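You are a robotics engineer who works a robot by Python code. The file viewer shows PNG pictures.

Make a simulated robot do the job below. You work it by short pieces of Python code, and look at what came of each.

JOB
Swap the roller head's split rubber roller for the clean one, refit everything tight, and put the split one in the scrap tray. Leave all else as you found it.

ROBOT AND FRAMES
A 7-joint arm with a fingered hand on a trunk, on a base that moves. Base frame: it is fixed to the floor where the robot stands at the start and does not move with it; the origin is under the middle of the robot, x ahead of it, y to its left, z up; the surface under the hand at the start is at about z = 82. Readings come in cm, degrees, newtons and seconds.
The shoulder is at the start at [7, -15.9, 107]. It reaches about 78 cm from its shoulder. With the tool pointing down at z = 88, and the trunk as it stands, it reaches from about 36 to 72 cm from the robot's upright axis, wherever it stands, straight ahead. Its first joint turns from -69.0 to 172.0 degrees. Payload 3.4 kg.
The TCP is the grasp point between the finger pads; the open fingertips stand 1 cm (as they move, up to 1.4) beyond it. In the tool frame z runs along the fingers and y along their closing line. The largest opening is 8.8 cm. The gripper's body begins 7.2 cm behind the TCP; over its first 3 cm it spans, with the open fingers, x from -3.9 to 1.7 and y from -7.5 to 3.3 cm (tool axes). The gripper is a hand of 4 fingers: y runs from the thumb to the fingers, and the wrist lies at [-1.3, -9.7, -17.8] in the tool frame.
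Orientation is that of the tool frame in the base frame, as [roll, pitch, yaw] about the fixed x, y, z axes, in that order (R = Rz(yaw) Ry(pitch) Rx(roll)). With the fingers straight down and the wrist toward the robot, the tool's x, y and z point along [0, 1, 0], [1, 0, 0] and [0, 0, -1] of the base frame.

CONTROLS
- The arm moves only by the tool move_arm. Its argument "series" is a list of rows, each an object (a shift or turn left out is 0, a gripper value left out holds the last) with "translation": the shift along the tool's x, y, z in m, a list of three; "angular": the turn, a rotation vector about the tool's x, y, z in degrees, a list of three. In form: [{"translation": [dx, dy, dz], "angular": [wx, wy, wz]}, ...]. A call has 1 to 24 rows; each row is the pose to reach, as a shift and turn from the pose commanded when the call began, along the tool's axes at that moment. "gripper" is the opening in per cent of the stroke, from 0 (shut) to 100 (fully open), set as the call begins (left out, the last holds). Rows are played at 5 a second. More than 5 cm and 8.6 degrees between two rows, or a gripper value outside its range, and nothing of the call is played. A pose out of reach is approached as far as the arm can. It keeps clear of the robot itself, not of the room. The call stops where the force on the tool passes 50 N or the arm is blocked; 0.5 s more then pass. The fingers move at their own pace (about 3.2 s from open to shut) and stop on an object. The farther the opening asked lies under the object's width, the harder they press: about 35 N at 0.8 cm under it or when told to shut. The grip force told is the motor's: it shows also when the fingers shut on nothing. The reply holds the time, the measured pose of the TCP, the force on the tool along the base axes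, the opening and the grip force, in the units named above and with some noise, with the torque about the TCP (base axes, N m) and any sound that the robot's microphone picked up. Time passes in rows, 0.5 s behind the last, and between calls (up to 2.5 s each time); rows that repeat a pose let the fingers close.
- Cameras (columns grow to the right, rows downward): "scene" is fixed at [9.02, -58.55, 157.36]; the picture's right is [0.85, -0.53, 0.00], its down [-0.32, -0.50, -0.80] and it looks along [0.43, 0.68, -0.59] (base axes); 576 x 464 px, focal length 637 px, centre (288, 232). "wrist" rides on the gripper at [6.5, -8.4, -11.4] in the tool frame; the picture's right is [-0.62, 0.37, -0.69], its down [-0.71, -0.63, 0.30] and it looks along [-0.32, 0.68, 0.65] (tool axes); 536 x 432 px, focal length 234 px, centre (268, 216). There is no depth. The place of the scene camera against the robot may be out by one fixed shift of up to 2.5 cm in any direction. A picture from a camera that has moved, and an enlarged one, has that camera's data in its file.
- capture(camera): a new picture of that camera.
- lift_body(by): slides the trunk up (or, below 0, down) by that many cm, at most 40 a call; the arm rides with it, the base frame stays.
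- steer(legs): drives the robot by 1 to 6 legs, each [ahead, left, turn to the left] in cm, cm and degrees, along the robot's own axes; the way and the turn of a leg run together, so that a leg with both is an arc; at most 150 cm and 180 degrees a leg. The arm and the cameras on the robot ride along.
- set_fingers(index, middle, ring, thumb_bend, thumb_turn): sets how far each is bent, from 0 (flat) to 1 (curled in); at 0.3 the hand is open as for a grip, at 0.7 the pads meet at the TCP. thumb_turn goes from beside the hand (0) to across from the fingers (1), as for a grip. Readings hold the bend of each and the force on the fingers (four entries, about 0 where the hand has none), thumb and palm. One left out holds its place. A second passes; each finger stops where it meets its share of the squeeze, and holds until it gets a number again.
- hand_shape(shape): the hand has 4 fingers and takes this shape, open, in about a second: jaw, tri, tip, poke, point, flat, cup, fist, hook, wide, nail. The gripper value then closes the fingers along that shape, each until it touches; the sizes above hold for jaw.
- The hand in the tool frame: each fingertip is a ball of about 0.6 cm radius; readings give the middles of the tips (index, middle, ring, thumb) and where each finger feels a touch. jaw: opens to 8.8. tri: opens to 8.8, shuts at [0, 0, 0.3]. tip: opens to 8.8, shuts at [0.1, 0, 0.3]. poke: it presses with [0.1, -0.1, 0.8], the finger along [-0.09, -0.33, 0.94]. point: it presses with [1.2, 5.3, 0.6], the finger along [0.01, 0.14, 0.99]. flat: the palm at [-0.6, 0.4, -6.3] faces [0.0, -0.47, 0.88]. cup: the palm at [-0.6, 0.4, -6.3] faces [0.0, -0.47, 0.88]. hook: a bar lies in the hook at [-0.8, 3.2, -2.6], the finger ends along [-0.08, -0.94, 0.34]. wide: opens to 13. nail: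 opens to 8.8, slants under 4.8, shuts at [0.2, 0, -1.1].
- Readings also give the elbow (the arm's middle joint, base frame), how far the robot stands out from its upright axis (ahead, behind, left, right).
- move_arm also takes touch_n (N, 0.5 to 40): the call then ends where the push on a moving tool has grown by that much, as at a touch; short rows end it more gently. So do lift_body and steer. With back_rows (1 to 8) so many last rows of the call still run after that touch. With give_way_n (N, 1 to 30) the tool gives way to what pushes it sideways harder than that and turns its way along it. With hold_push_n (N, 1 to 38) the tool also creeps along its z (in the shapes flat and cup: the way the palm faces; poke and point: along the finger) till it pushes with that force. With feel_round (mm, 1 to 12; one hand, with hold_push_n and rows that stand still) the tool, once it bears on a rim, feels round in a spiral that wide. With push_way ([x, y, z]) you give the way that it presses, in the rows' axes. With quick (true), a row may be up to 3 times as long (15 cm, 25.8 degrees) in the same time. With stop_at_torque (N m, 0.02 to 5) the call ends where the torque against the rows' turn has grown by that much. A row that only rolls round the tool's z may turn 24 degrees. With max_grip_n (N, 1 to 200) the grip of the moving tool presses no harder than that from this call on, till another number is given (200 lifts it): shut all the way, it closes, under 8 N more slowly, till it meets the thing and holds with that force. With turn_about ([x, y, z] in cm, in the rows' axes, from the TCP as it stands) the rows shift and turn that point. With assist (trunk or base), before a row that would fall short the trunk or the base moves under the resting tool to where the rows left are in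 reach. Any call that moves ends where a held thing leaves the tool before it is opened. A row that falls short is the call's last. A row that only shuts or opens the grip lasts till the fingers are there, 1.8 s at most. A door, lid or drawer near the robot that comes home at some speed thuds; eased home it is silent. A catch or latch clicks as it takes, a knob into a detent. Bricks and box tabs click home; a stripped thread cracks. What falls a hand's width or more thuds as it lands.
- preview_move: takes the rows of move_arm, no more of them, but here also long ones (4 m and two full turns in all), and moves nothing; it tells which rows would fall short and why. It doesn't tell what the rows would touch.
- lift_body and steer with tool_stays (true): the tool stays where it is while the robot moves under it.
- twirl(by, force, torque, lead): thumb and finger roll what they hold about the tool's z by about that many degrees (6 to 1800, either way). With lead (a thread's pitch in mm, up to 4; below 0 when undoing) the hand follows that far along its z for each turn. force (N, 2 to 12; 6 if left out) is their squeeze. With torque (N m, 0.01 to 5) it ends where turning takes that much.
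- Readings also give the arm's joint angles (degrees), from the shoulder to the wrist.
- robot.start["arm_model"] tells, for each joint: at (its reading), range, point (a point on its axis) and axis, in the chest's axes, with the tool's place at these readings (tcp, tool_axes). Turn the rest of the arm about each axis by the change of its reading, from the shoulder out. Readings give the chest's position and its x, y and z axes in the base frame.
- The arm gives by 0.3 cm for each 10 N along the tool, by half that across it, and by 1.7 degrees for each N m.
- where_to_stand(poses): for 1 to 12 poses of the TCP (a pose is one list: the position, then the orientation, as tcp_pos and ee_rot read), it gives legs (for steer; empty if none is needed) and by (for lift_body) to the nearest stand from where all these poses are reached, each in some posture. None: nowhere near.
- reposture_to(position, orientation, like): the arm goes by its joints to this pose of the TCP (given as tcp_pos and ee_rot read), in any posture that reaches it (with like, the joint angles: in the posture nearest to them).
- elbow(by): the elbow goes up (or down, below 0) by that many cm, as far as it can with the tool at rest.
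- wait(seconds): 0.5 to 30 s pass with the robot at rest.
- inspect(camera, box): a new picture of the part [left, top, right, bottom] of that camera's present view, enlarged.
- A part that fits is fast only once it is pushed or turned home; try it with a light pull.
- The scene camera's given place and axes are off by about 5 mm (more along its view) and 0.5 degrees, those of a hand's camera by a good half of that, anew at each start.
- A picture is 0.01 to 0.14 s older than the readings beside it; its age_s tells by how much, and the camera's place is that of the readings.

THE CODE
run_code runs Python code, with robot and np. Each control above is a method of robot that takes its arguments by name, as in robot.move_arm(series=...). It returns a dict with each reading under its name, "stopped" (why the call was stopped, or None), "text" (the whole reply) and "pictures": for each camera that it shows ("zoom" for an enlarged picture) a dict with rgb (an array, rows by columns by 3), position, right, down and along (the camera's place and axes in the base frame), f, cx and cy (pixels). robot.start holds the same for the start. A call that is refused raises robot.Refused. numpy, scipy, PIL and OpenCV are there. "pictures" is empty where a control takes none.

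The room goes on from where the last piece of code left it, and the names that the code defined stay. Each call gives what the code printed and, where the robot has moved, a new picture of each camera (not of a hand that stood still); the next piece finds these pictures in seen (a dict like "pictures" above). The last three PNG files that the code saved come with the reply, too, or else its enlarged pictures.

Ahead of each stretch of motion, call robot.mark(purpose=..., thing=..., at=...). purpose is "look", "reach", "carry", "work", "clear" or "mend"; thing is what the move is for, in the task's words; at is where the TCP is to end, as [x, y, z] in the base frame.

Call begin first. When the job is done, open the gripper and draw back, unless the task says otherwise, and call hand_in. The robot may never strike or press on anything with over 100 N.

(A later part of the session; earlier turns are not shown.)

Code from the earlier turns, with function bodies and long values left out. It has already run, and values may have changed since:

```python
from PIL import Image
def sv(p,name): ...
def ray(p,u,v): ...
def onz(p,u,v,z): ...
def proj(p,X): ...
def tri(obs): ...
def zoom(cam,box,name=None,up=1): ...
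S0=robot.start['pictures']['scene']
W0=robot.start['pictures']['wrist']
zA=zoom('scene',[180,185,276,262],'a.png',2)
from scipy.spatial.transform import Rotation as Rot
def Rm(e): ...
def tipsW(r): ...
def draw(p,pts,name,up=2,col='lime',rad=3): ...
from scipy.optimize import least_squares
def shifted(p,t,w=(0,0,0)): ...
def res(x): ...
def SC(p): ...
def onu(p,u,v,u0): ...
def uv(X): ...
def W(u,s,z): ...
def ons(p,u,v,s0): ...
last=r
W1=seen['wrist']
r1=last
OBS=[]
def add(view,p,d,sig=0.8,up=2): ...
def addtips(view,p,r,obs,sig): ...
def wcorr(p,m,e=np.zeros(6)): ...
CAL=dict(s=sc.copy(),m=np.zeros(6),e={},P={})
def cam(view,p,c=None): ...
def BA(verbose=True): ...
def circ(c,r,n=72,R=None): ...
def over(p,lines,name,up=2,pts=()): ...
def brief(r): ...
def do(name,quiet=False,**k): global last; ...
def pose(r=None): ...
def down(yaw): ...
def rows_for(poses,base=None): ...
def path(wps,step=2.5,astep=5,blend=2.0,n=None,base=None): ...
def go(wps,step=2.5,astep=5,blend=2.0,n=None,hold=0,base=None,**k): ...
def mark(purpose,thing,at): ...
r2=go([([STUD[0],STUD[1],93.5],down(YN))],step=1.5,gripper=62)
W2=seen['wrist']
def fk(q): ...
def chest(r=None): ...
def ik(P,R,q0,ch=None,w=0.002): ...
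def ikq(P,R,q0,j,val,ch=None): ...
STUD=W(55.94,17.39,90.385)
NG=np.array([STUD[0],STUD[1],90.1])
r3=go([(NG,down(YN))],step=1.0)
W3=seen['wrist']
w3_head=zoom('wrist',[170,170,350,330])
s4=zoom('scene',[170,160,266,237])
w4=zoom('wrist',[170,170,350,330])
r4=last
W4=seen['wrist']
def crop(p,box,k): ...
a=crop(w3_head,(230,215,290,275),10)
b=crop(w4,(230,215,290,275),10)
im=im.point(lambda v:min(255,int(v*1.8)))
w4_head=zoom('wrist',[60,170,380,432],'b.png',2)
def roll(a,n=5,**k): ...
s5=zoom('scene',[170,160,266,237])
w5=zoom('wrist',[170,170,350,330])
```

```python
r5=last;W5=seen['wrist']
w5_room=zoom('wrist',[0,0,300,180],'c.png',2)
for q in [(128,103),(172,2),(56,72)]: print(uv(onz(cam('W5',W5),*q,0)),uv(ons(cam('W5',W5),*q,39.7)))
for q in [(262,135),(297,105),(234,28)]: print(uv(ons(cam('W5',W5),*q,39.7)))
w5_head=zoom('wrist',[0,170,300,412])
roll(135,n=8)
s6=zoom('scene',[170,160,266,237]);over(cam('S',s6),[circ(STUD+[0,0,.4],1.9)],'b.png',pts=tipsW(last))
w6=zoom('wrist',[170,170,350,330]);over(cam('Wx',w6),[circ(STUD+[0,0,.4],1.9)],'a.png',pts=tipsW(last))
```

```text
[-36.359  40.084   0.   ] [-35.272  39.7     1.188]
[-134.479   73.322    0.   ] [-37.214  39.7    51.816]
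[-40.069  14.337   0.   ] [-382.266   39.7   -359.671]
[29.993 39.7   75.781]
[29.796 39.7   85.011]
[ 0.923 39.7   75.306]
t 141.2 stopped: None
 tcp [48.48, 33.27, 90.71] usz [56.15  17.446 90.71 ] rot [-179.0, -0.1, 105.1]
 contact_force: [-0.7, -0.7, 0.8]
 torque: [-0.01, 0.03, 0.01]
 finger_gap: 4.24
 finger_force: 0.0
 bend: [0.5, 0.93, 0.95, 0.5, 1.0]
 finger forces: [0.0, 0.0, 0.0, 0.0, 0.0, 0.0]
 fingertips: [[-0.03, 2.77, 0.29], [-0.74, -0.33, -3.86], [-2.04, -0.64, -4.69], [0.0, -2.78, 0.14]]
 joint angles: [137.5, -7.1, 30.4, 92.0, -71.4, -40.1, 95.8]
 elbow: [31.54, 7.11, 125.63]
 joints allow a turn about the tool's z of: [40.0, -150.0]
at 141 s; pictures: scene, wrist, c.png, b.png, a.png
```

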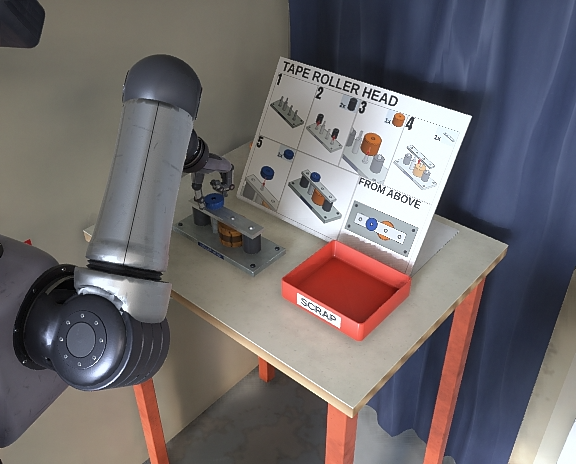

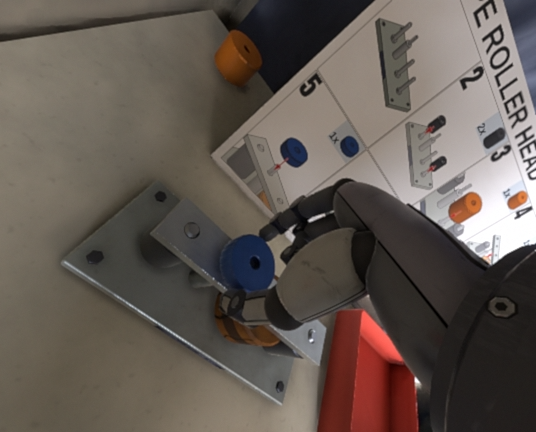

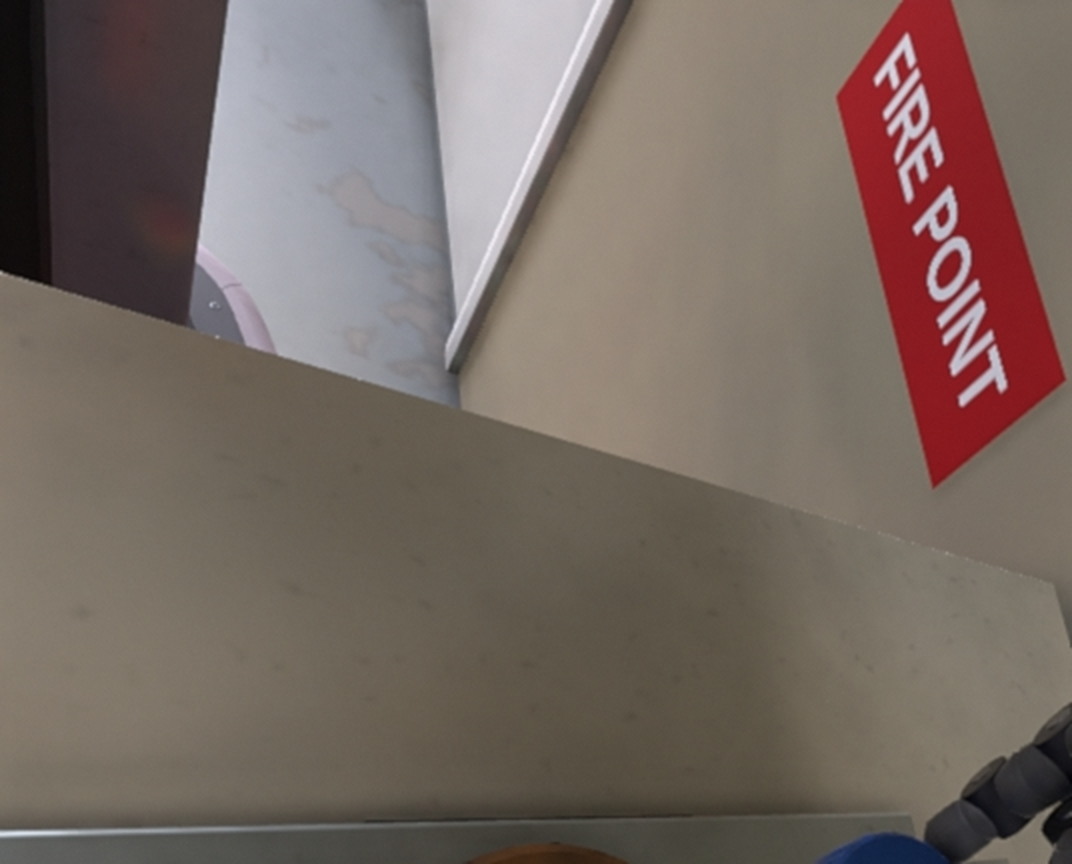

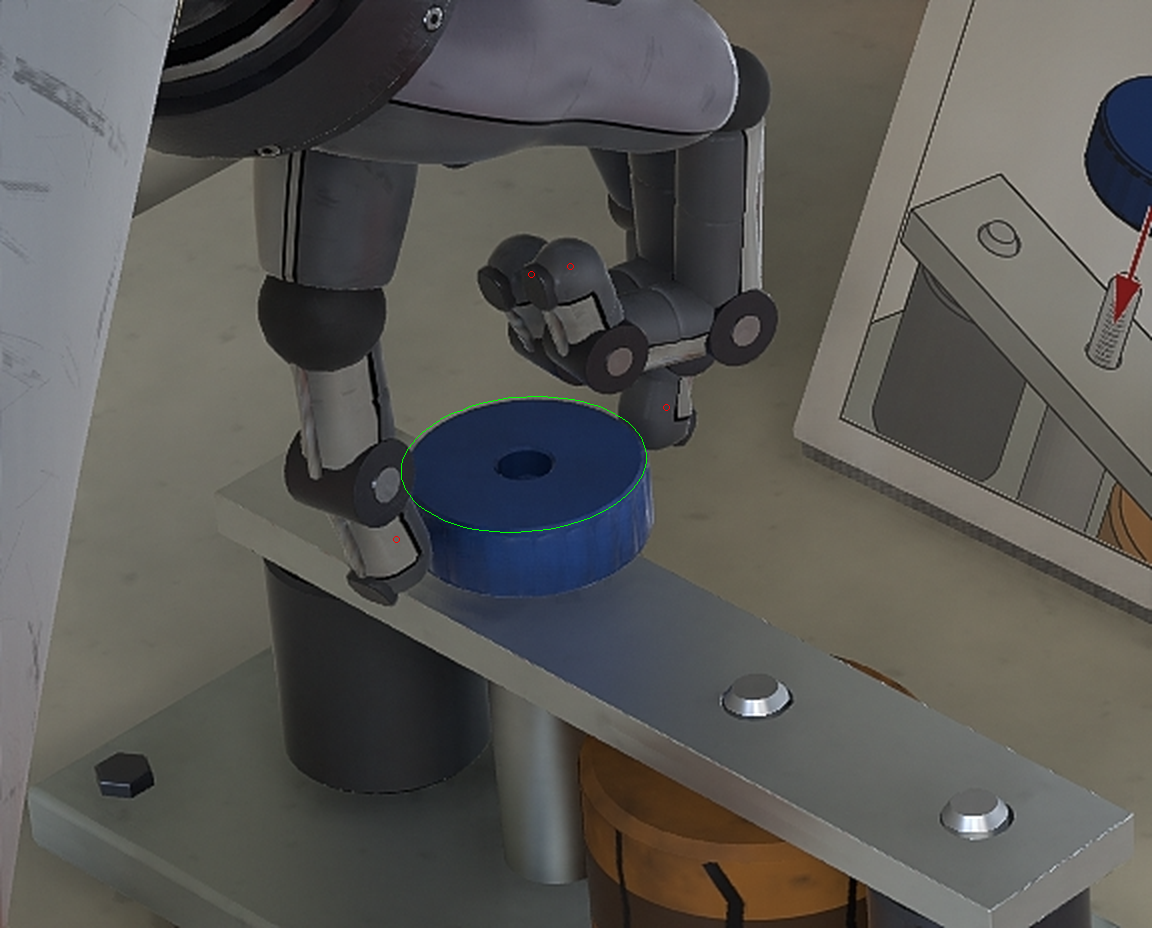

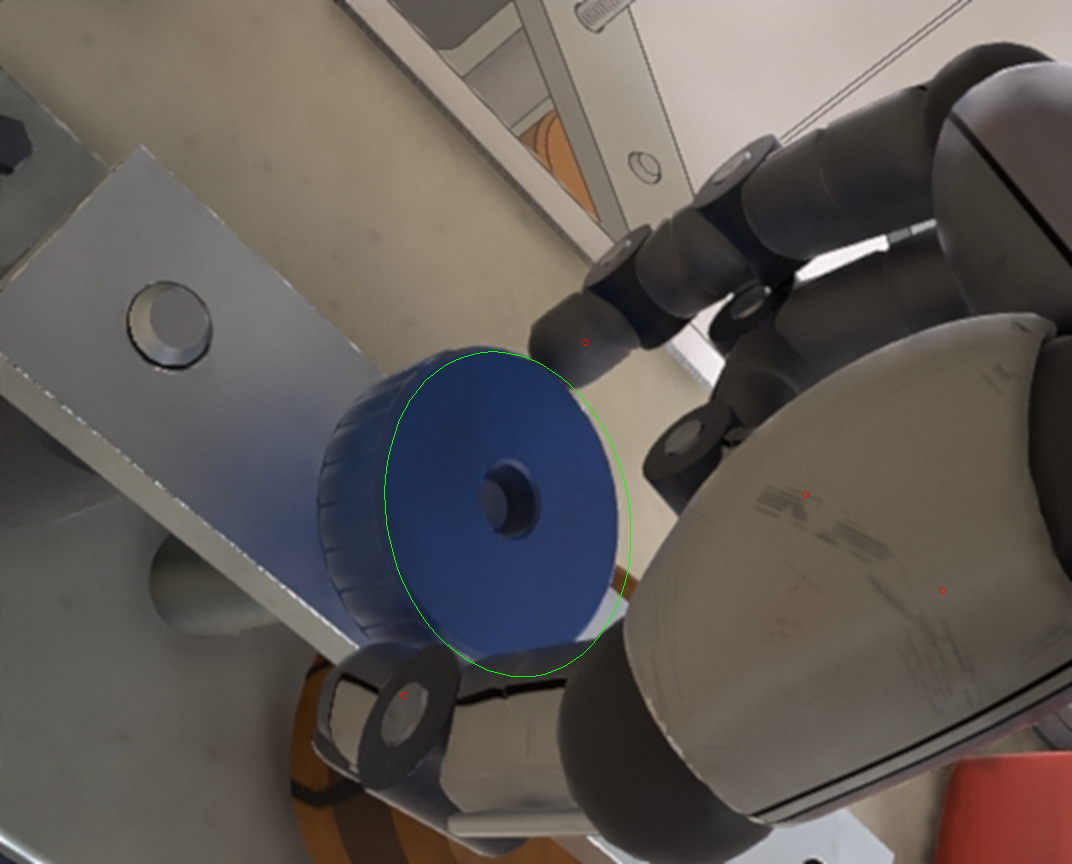

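```python
r6=last;W6=seen['wrist']
def camT(p): return np.array(p['position']),np.stack([p['right'],p['down'],p['along']],1)
for n,p,r in [('0',W0,robot.start),('1',W1,r1),('2',W2,r2),('3',W3,r3),('3z',w3_head,r3),('4',W4,r4),('4z',w4,r4),('4h',w4_head,r4),('5',W5,r5),('5z',w5,r5),('6',W6,r6),('6z',w6,r6)]:
    c,C=camT(p);t,R=pose(r);print(n,R.T@(c-t),Rot.from_matrix(R.T@C).as_euler('xyz',degrees=True),c)
w6b=zoom('wrist',[50,140,350,420],'a.png',2);print(w6b['position'])
over(cam('W5',w5_head),[],'b.png')
print(proj(cam('S',s6),STUD)*2,proj(cam('S',s6),STUD+[0,0,1])*2)
```

```text
0 [  6.51   -8.52  -11.465] [ 24.882  43.805 149.262] [ 46.38   9.3  111.45]
1 [  6.538  -8.353 -11.42 ] [ 24.883  43.743 149.301] [ 37.    34.21 111.41]
2 [  6.502  -8.449 -11.399] [ 24.853  43.887 149.188] [ 37.62  34.21 105.01]
3 [  6.436  -8.416 -11.53 ] [ 24.917  43.837 149.303] [ 37.66  34.17 101.6 ]
3z [  6.436  -8.416 -11.53 ] [ 24.917  43.837 149.303] [ 37.66  34.17 101.6 ]
4 [  6.465  -8.447 -11.432] [ 24.812  43.892 149.189] [ 42.03  24.85 101.8 ]
4z [  6.465  -8.447 -11.432] [ 24.812  43.892 149.189] [ 42.03  24.85 101.8 ]
4h [  6.465  -8.447 -11.432] [ 24.812  43.892 149.189] [ 42.03  24.85 101.8 ]
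5 [  6.394  -8.416 -11.371] [ 25.007  43.756 149.31 ] [ 52.52  23.5  101.95]
5z [  6.394  -8.416 -11.371] [ 25.007  43.756 149.31 ] [ 52.52  23.5  101.95]
6 [  6.55   -8.546 -11.301] [ 25.029  43.846 149.374] [ 38.72  37.4  102.17]
6z [  6.55   -8.546 -11.301] [ 25.029  43.846 149.374] [ 38.72  37.4  102.17]
[ 38.72  37.4  102.17]
[526.095 484.935] [521.097 431.34 ]
at 141 s; pictures: a.png, b.png
```

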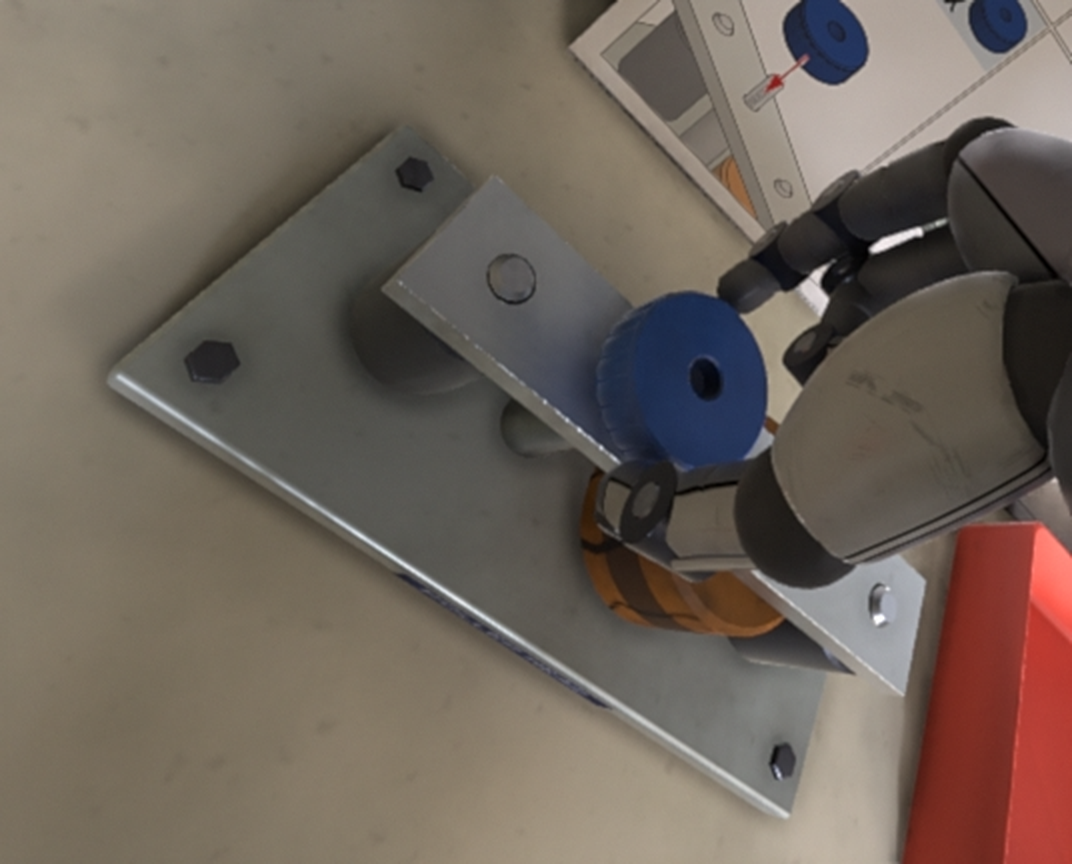

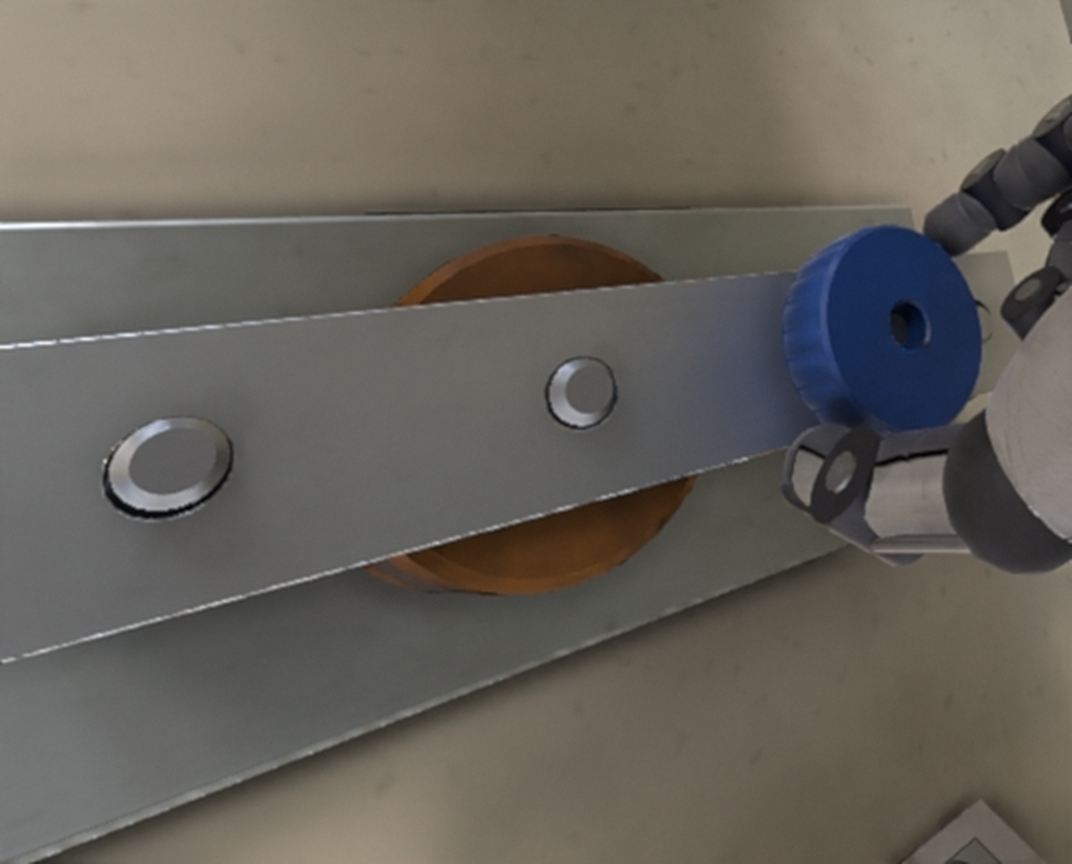

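```python
MT=np.array([6.485,-8.45,-11.42]);MR=Rot.from_euler('xyz',[24.91,43.84,149.27],degrees=True).as_matrix()
add('S',zA,dict(pinM=(636,397)),sig=1.0)
add('W3',w3_head,dict(pinL=(256,250),stud=(520.5,490),boltBL=(143,116),plA=(75,184),plB=(273,90),cardBL=(431,11),p5a=(687,15)),sig=1.2)
add('W4',w4_head,dict(pinL=(632.5,161),pinM=(523,578),boltFL=(453,79),p5b=(826,592)),sig=1.0)
add('W4',w4,dict(stud=(504.5,494)),sig=1.2)
add('W5',w5_head,dict(pinM=(581,392),pinR=(167,466)),sig=1.5)
add('W4',W4,dict(tabNL=(132,27.5)),up=1,sig=1.0);add('W5',w5_room,dict(tabNL=(1053,584)),sig=1.5)
add('S',S0,dict(tabNL=(83.5,231)),up=1,sig=1.0)
add('W6',w6b,dict(pinL=(511.5,278),pinR=(882,605),boltFL=(212,360),boltBL=(415,173),boltFR=(784,760),cardBL=(572,45),p5a=(723,23),p5b=(783,187.5)),sig=1.0)
sol=BA()
def tcp_from(view,p):
    e=CAL['e'].get(view,np.zeros(6));c,C=camT(shifted(p,e[:3],e[3:]));R=Rot.from_matrix(C@MR.T).as_matrix();return c-R@MT,R
for v,p,r in [('W3',W3,r3),('W4',W4,r4),('W5',W5,r5),('W6',W6,r6)]:
    t,R=tcp_from(v,p);print(v,uv(t),Rot.from_matrix(R).as_euler('xyz',degrees=True),uv(np.array(r['tcp_pos'])))
for o in OBS:
    if o[0] in CAL['P']:
        e=proj(cam(o[1],o[2]),CAL['P'][o[0]])-o[3:5]
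        if np.abs(e).max()>1.2*o[5]: print(o[0],o[1],e)
```

```text
rms 0.3582430881658331 max 1.6954457391653706
s [-0.634 -0.185 -0.452 -0.005  0.483  0.404] [0.344 0.19  0.316 0.123 0.164 0.147]
m [ 0.173 -0.113  0.168  0.122 -0.083  0.193] [0.059 0.056 0.06  0.15  0.153 0.1  ]
W0 [ 0.009  0.007  0.018  0.016 -0.026  0.004]
W1 [-0.01  -0.001 -0.003  0.005  0.006  0.017]
W2 [ 0.007  0.03  -0.011  0.061  0.002  0.024]
W3 [-0.002  0.011 -0.025 -0.007  0.035 -0.014]
W4 [ 0.003 -0.035 -0.003 -0.03   0.004  0.005]
W5 [-0.004  0.023  0.005  0.021  0.001 -0.012]
W6 [ 0.002 -0.051  0.027 -0.082 -0.026 -0.033]
cardTR [ 83.469 -17.892 108.545] [0.143 0.096 0.104]
tabFR [ 89.968 -26.925  82.051] [0.248 0.156 0.213]
cardTL [ 82.667  24.137 108.575] [0.15  0.105 0.103]
cardBL [67.646 23.781 82.695] [0.125 0.092 0.148]
pinL [55.945 21.393 88.547] [0.037 0.042 0.057]
stud [55.94  17.377 90.402] [0.037 0.039 0.062]
pinR [55.987  7.861 88.553] [0.035 0.041 0.058]
plA [54.368 23.063 88.541] [0.039 0.046 0.061]
plB [57.547 23.067 88.546] [0.045 0.05  0.062]
plC [57.586  6.122 88.55 ] [0.047 0.055 0.061]
plD [54.42   6.083 88.535] [0.041 0.047 0.059]
boltFL [52.642 24.193 83.478] [0.045 0.055 0.1  ]
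boltBL [59.24  24.202 83.437] [0.176 0.099 0.311]
boltFR [52.695  4.628 83.532] [0.052 0.053 0.077]
rol [83.046 30.487 86.077] [0.592 0.36  0.418]
tabFL [89.09  38.568 82.529] [0.744 0.6   0.551]
pinM [55.954 12.492 88.567] [0.039 0.05  0.072]
tabNL [39.974 38.786 82.025] [0.161 0.249 0.217]
W3 [55.905 17.417 90.149] [-179.97    -0.018  122.058] [55.869 17.45  90.07 ]
W4 [56.016 17.464 90.268] [-179.737   -0.623 -179.682] [55.994 17.516 90.26 ]
W5 [55.905 17.517 90.529] [ 179.371   -0.89  -119.884] [55.879 17.415 90.58 ]
W6 [56.052 17.448 90.637] [-179.081   -0.053  105.045] [56.15  17.446 90.71 ]
at 141 s; pictures: none, as the robot has not moved
```

```python
def best():
    """pose from the reading and the wrist camera's own reading, averaged"""
    p=robot.capture(camera='wrist')['pictures']['wrist'];t,R=tcp_from('x',p);t2,R2=pose()
    return (t+t2)/2,Rot.from_matrix([R,R2]).mean().as_matrix()
STUD=W(55.94,17.38,90.40)
mark('work','thumb nut of the roller head',[STUD[0],STUD[1],90.8])
go([([STUD[0],STUD[1],90.42],down(105))],n=2,base=best())
r=do('twirl',by=-1800,lead=-1.25,force=6)
w7=zoom('wrist',[170,170,350,330]);over(cam('Wx',w7),[circ(STUD+[0,0,.55],1.9)],'a.png',pts=tipsW(last))
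```

```text
t 142.1 stopped: None
 tcp [48.11, 33.09, 90.33] usz [55.743 17.384 90.33 ] rot [-179.9, 0.1, 105.0]
 contact_force: [-1.1, 0.7, -0.1]
 torque: [0.0, 0.0, -0.01]
 finger_gap: 4.24
 finger_force: 0.2
 bend: [0.5, 0.93, 0.95, 0.5, 1.0]
 finger forces: [0.1, 0.1, 0.0, 0.0, 0.0, 0.0]
 fingertips: [[-0.03, 2.77, 0.29], [-0.74, -0.33, -3.86], [-2.04, -0.64, -4.69], [0.0, -2.78, 0.14]]
 joint angles: [138.0, -8.2, 29.8, 93.0, -72.3, -39.4, 97.7]
 elbow: [31.49, 7.55, 125.88]
 joints allow a turn about the tool's z of: [30.0, -150.0]
t 214.5 stopped: None
 tcp [48.41, 33.19, 90.96] usz [56.06 17.39 90.96] rot [-178.8, -0.7, -124.9]
 contact_force: [-0.2, -0.4, 0.1]
 mean force: [-0.49, -0.02, 0.31]
 torque: [0.01, 0.01, 0.04]
 finger_gap: 4.6
 finger_force: 0.1
 bend: [0.48, 0.93, 0.95, 0.49, 1.0]
 finger forces: [0.0, 0.0, 0.0, 0.0, 0.0, 0.0]
 fingertips: [[0.09, 2.9, 0.37], [-0.64, -0.24, -3.97], [-2.04, -0.64, -4.69], [0.02, -2.93, 0.26]]
 joint angles: [93.4, 13.8, 87.0, 48.5, -50.9, -84.3, -79.8]
 elbow: [42.69, 3.24, 108.42]
 fingers rolled: -610.0
 strokes: 7
at 215 s; pictures: scene, wrist, a.png
```

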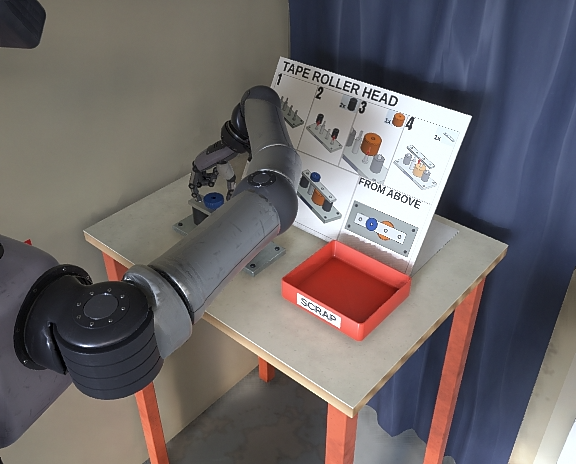

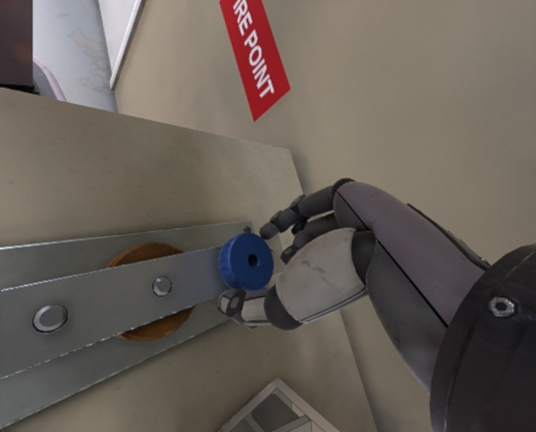

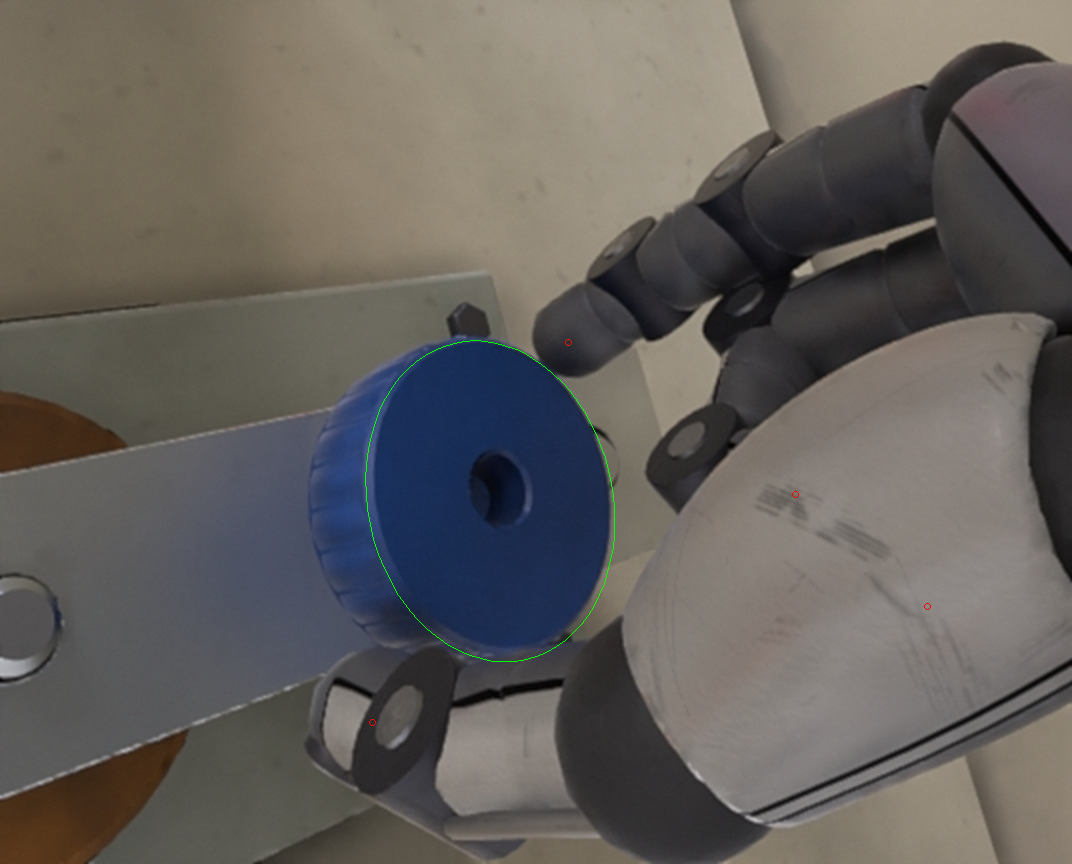

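```python
def nut_rise(name=None):
    z=zoom('scene',[170,160,266,237]);c=cam('S',z);im=z['rgb'].astype(float)
    b=(im[...,2]-im[...,0])/(im.sum(2)+30)
    u0=int(proj(c,STUD+[0,0,.5])[0]);col=b[:,u0-6:u0+7].mean(1)
    v=np.where(col[120:300]>0.14)[0][0]+120;v=v-(col[v]-0.14)/(col[v]-col[v-1])+0.5
    hs=np.linspace(-0.5,6,651);vv=[]
    for h in hs:
        q=proj(c,circ(STUD+[0,0,h],1.88,360));k=np.abs(q[:,0]-u0-.5)<1.0;vv.append(q[k,1].min())
    h=hs[np.argmin(np.abs(np.array(vv)-v))]
    if name: over(c,[circ(STUD+[0,0,h],1.88)],name,pts=tipsW(last))
    return h
mark('work','thumb nut of the roller head',[STUD[0],STUD[1],91.0])
go([([STUD[0],STUD[1],90.48],down(105))],n=21,base=best())
print('rise',nut_rise('b.png'))
r=do('twirl',by=-1800,lead=-1.25,force=6)
w7=zoom('wrist',[170,170,350,330]);over(cam('Wx',w7),[circ(STUD+[0,0,.75],1.9)],'a.png',pts=tipsW(last))
```

```text
t 219.2 stopped: None
 tcp [48.33, 33.13, 90.53] usz [55.965 17.357 90.53 ] rot [-179.9, -0.2, 105.1]
 contact_force: [0.2, -0.3, 0.3]
 torque: [-0.01, 0.0, 0.01]
 finger_gap: 4.62
 finger_force: 0.1
 bend: [0.48, 0.93, 0.95, 0.49, 1.0]
 finger forces: [0.1, 0.0, 0.0, 0.0, 0.1, 0.0]
 fingertips: [[0.09, 2.9, 0.37], [-0.64, -0.24, -3.97], [-2.04, -0.64, -4.69], [0.02, -2.93, 0.26]]
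 joint angles: [121.7, 10.9, 53.3, 93.0, -98.1, -62.8, 100.1]
 elbow: [39.25, 2.62, 120.25]
 joints allow a turn about the tool's z of: [90.0, -150.0]
Traceback (most recent call last):
  File "code26", line 15, in <module>
    print('rise',nut_rise('b.png'))
                 ~~~~~~~~^^^^^^^^^
  File "code26", line 6, in nut_rise
    v=np.where(col[120:300]>0.14)[0][0]+120;v=v-(col[v]-0.14)/(col[v]-col[v-1])+0.5
      ~~~~~~~~~~~~~~~~~~~~~~~~~~~~~~^^^
IndexError: index 0 is out of bounds for axis 0 with size 0
at 219 s; pictures: scene, wrist, 075_zoom.png
```

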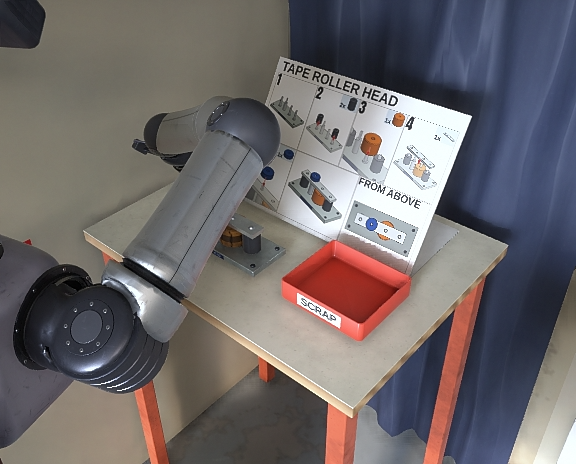

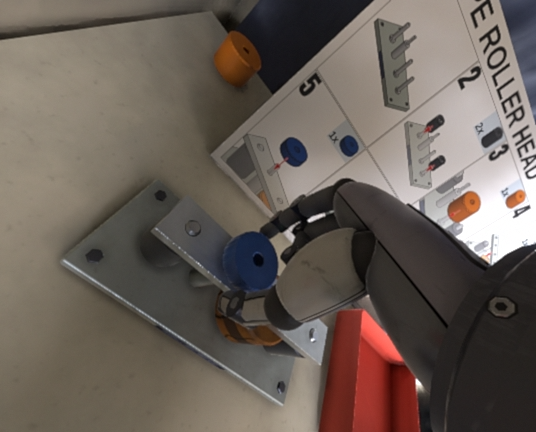

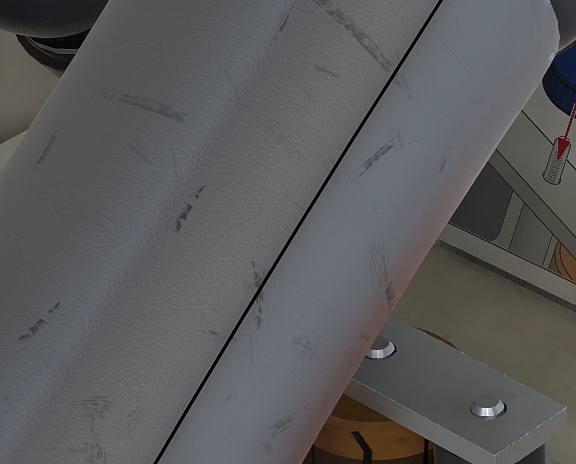

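```python
import cv2
from scipy.spatial import ConvexHull
def blue_contour(z):
    im=cv2.GaussianBlur(z['rgb'].astype(np.float32),(0,0),0.8)
    b=(im[...,2]-im[...,0])/(im.sum(2)+30)
    b=cv2.resize(b,None,fx=3,fy=3,interpolation=cv2.INTER_CUBIC)
    m=(b>0.085).astype(np.uint8);m=cv2.morphologyEx(m,cv2.MORPH_OPEN,np.ones((9,9),np.uint8))
    cs,_=cv2.findContours(m,cv2.RETR_EXTERNAL,cv2.CHAIN_APPROX_NONE);c=max(cs,key=cv2.contourArea)[:,0,:]
    return (c[::6]+0.5)/3
def hull_dist(q,pts):
    e=ConvexHull(q).equations;return (pts@e[:,:2].T+e[:,2]).max(1)
NUTPROF=[(1.84,0),(1.94,-0.1),(1.94,-1.12),(1.84,-1.22)]
def body(top,prof,R=np.eye(3),n=90): return [circ(np.asarray(top)+R@[0,0,h],r,n,R) for r,h in prof]
def nut_rise(name=None):
    z=zoom('wrist',[170,170,350,330]);c=cam('x',z);pts=blue_contour(z)
    f=lambda x:np.r_[hull_dist(proj(c,np.vstack(body(STUD+x,NUTPROF))),pts),x[:2]/0.02]
    s=least_squares(f,[0,0,last['tcp_pos'][2]-90.1],loss='cauchy',diff_step=None)
    if name: over(c,body(STUD+s.x,NUTPROF)[::3]+[circ(STUD+s.x,.45)],name)
    t,R=tcp_from('x',z);print('nut offset',s.x,'top centre in tool',R.T@(STUD+s.x-t),'med',np.median(np.abs(s.fun)))
    return s.x[2]
print(nut_rise('a.png'))
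c=cam('W3',w3_head);pts=blue_contour(w3_head)
s=least_squares(lambda x:hull_dist(proj(c,np.vstack(body(STUD+x,NUTPROF))),pts),[0,0,0.],loss='cauchy');print('start',s.x)
```

```text
nut offset [ 0.347 -0.189  0.078] top centre in tool [-0.222  0.274 -0.074] med 1.8864559889730614
0.07820386370740308
start [ 0.262 -0.064 -0.202]
at 219 s; pictures: a.png
```

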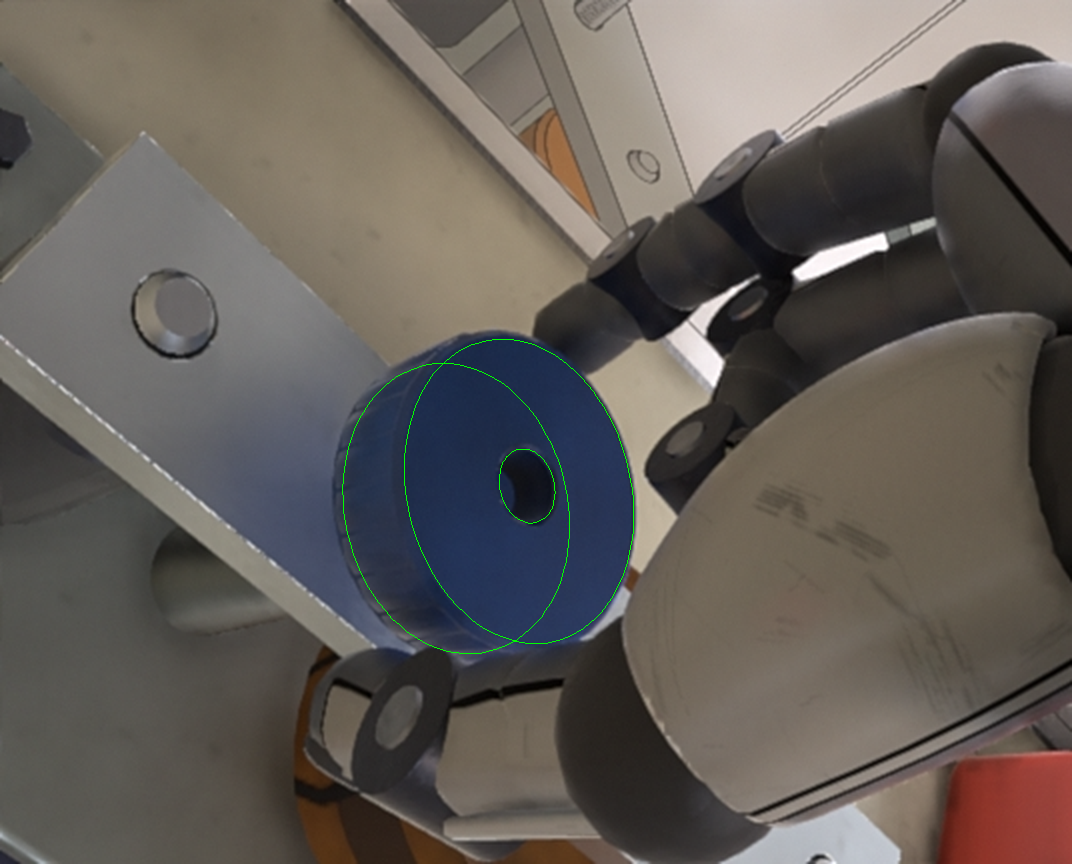

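```python
def rise_fit(c,z):
    pts=blue_contour(z);pts=pts[(pts[:,0]>265)&(pts[:,1]<290)]
    s=least_squares(lambda x:hull_dist(proj(c,np.vstack(body(STUD+[0,0,x[0]],NUTPROF))),pts),[z['position'][2]-101.6],loss='soft_l1');return s.x[0]
h0=rise_fit(cam('W3',w3_head),w3_head);print(h0,rise_fit(cam('W4',w4),w4)-h0,rise_fit(cam('W5',w5),w5)-h0,rise_fit(cam('W6',w6),w6)-h0,rise_fit(cam('x',w7),w7)-h0)
def nut_rise(name=None):
    z=zoom('wrist',[170,170,350,330]);c=cam('x',z);h=rise_fit(c,z)-h0
    if name: over(c,[circ(STUD+[0,0,h],1.84),circ(STUD+[0,0,h],.45)],name)
    return h
print('rise',nut_rise())
r=do('twirl',by=-1800,lead=-1.25,force=6)
print('rise',nut_rise('a.png'))
```

```text
0.03836289634949039 0.10593158555731297 0.28701966096619314 0.28230793316379343 0.4956633840750365
rise 0.39999928646962124
t 262.8 stopped: it turns too hard, or the strokes slip, at about 0.54 N m
 tcp [48.11, 32.83, 90.42] usz [55.667 17.135 90.42 ] rot [179.8, -1.1, -146.8]
 contact_force: [-0.1, 0.6, -0.7]
 mean force: [-3.44, -2.59, -0.36]
 torque: [-0.03, 0.03, 0.04]
 finger_gap: 4.49
 finger_force: 0.0
 bend: [0.49, 0.93, 0.95, 0.5, 1.0]
 finger forces: [0.0, 0.0, 0.0, 0.0, 0.0, 0.0]
 fingertips: [[-0.07, 2.77, 0.33], [-0.7, -0.41, -4.08], [-2.04, -0.64, -4.69], [0.14, -2.94, 0.13]]
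 joint angles: [103.2, 23.1, 69.1, 67.9, -39.4, -59.8, -61.7]
 elbow: [43.86, -1.27, 112.2]
 fingers rolled: -130.0
 strokes: 6
 stopped: it turns too hard, or the strokes slip, at about 0.54 N m
rise 0.496887292704024
at 263 s; pictures: scene, wrist, a.png
```

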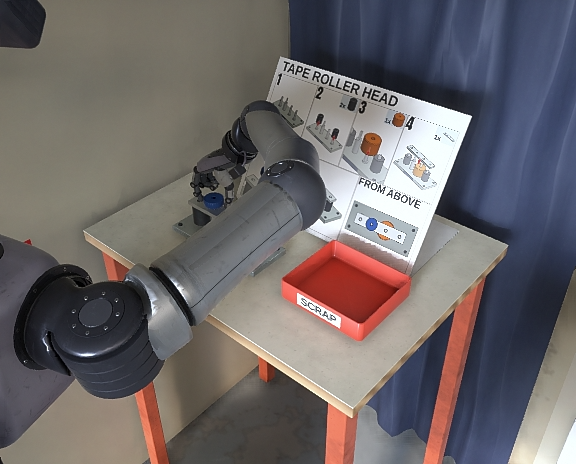

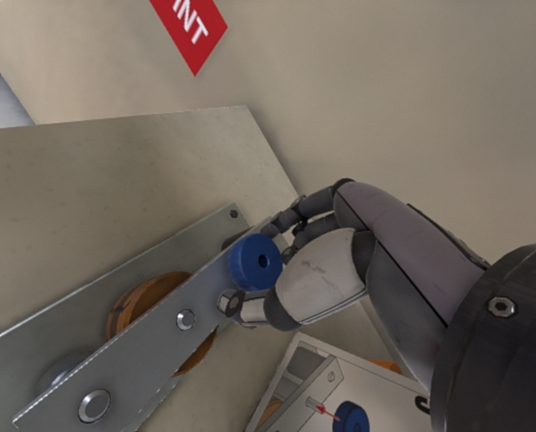

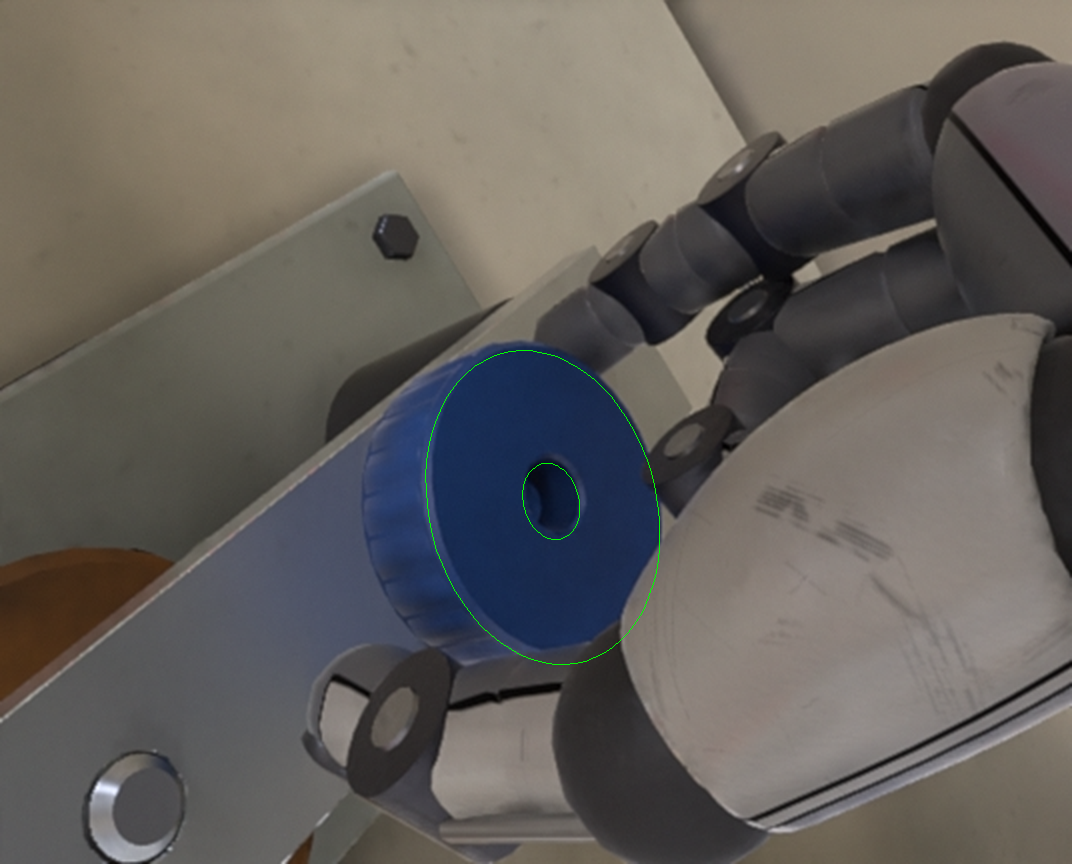

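```python
mark('work','thumb nut of the roller head',[STUD[0],STUD[1],90.7])
b=best();print(uv(b[0]))
y0=Rot.from_matrix(b[1]).as_euler('xyz',degrees=True)[2]%360
P=np.array([STUD[0],STUD[1],90.62])
ps=[((b[0]+P)/2,Rot.from_matrix([b[1],down(y0-6)]).mean().as_matrix()),(P,down(y0-11))]+[(P,down(y)) for y in np.linspace(y0-11,50,10)[1:]]+[(P,down(45))]
do('move_arm',series=rows_for(ps,b),gripper=57)
CMD=(P,down(45))
print('rise',nut_rise('a.png'))
do('move_arm',series=[{}]*4,gripper=0,max_grip_n=7)
print('rise',nut_rise('b.png'))
```

```text
[55.64  17.204 90.386]
t 266.1 stopped: None
 tcp [48.37, 33.24, 90.65] usz [56.036 17.45  90.65 ] rot [-179.8, 0.0, 45.1]
 contact_force: [0.7, 0.9, 0.2]
 torque: [0.01, 0.0, -0.01]
 finger_gap: 4.87
 finger_force: 0.0
 bend: [0.47, 0.93, 0.95, 0.49, 1.0]
 finger forces: [0.0, 0.1, 0.1, 0.1, 0.0, 0.0]
 fingertips: [[0.06, 3.12, 0.23], [-0.7, -0.41, -4.08], [-2.04, -0.64, -4.69], [-0.06, -3.15, 0.24]]
 joint angles: [119.8, -15.8, 36.4, 58.3, -57.6, -87.1, 128.3]
 elbow: [32.45, 12.39, 118.25]
 joints allow a turn about the tool's z of: [30.0, -210.0]
rise 0.3494865104513353
t 268.2 stopped: None
 tcp [48.38, 33.22, 90.65] usz [56.04  17.428 90.65 ] rot [-179.8, 0.1, 45.2]
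 contact_force: [0.7, -0.4, 0.5]
 mean force: [0.12, -0.53, 0.06]
 torque: [0.01, 0.03, 0.02]
 finger_gap: 3.2
 finger_force: 6.4
 bend: [0.55, 1.0, 1.0, 0.56, 1.0]
 finger forces: [6.7, 0.0, 0.0, 0.0, 6.1, 0.0]
 fingertips: [[0.02, 2.17, 0.23], [-0.7, -0.13, -4.83], [-2.15, -0.45, -5.4], [0.05, -2.32, 0.24]]
 touch: [[0.06, 1.92, 0.3], -, -, [-0.07, -1.94, 0.31]]
 joint angles: [119.8, -15.7, 36.4, 58.3, -57.5, -87.0, 128.1]
 elbow: [32.45, 12.39, 118.25]
 joints allow a turn about the tool's z of: [30.0, -210.0]
rise 0.373164243081581
at 268 s; pictures: scene, wrist, a.png, b.png
```

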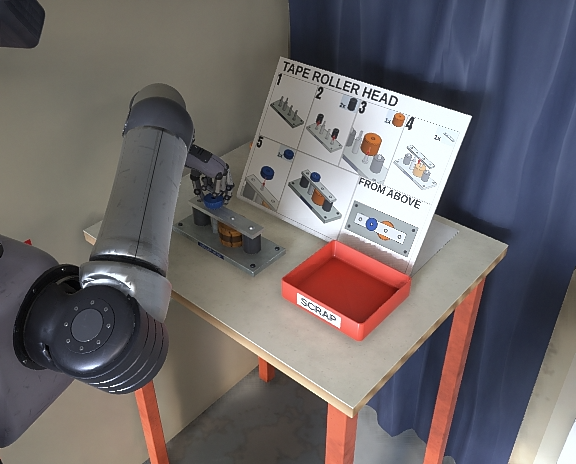

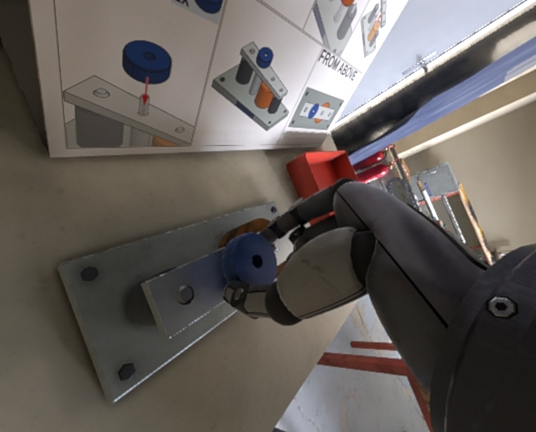

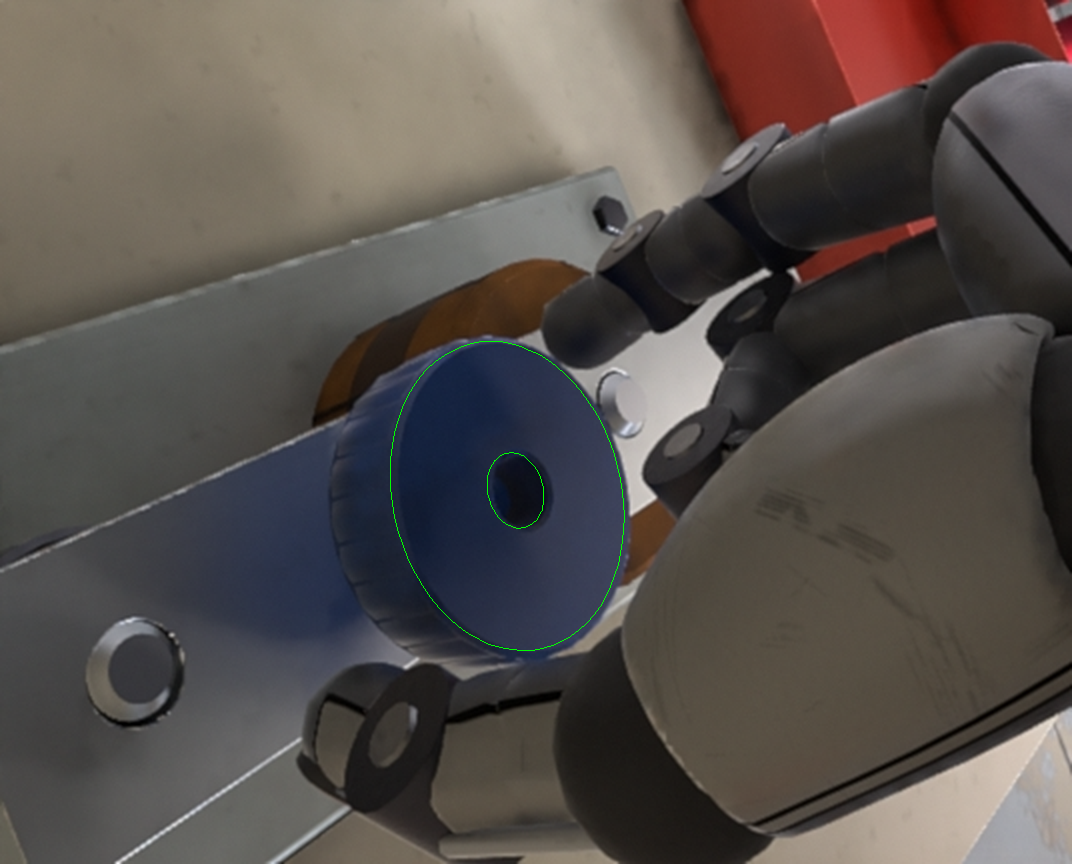

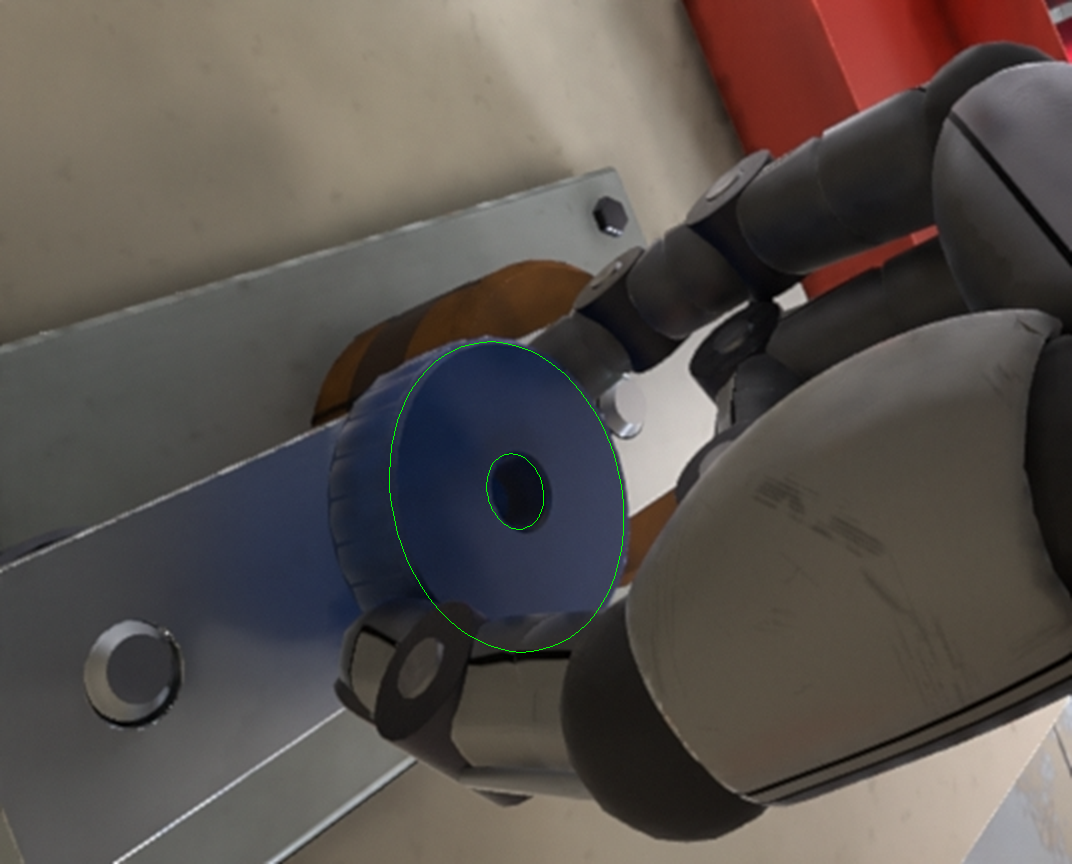

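```python
s8=zoom('scene',[170,160,266,237]);over(cam('S',s8),[circ(STUD+[0,0,.5],1.88),circ(STUD+[0,0,.5-1.22],1.88)],'b.png',pts=tipsW(last))
def ease(n,a=0.5):
    x=np.arange(1,n+1)/n;return (1-a)*x+a*(3*x**2-2*x**3)
def turn_rows(a,dz,n):  # a about tool z, dz (cm) up
    return [dict(translation=[0,0,float(-dz*t/100)],angular=[0,0,float(a*t)]) for t in ease(n)]
rows=turn_rows(-179,0.062,12);rows+=[dict(translation=[0,0,-(0.062+0.15)/100],angular=[0,0,-179])]*3
do('move_arm',series=rows)
print('rise',nut_rise('a.png'))
```

```text
t 271.3 stopped: None
 tcp [47.88, 32.94, 90.88] usz [55.479 17.308 90.88 ] rot [179.9, 0.2, -136.2]
 contact_force: [-9.5, -7.4, -2.1]
 mean force: [-11.01, -7.16, -1.41]
 torque: [0.01, 0.03, -0.24]
 finger_gap: 2.92
 finger_force: 7.0
 bend: [0.57, 1.0, 1.0, 0.57, 0.96]
 finger forces: [5.2, 0.0, 0.0, 0.1, 12.2, 0.0]
 fingertips: [[0.06, 1.95, 0.3], [-0.67, -0.21, -4.85], [-2.09, -0.45, -5.48], [0.85, -1.97, 0.22]]
 touch: [[0.03, 1.68, 0.31], -, -, [0.61, -1.68, 0.24]]
 joint angles: [96.5, 20.7, 80.7, 61.0, -46.9, -71.1, -69.0]
 elbow: [43.63, 0.08, 109.7]
 joints allow a turn about the tool's z of: [210.0, -30.0]
rise 0.258639353628489
at 271 s; pictures: scene, wrist, b.png, a.png
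```

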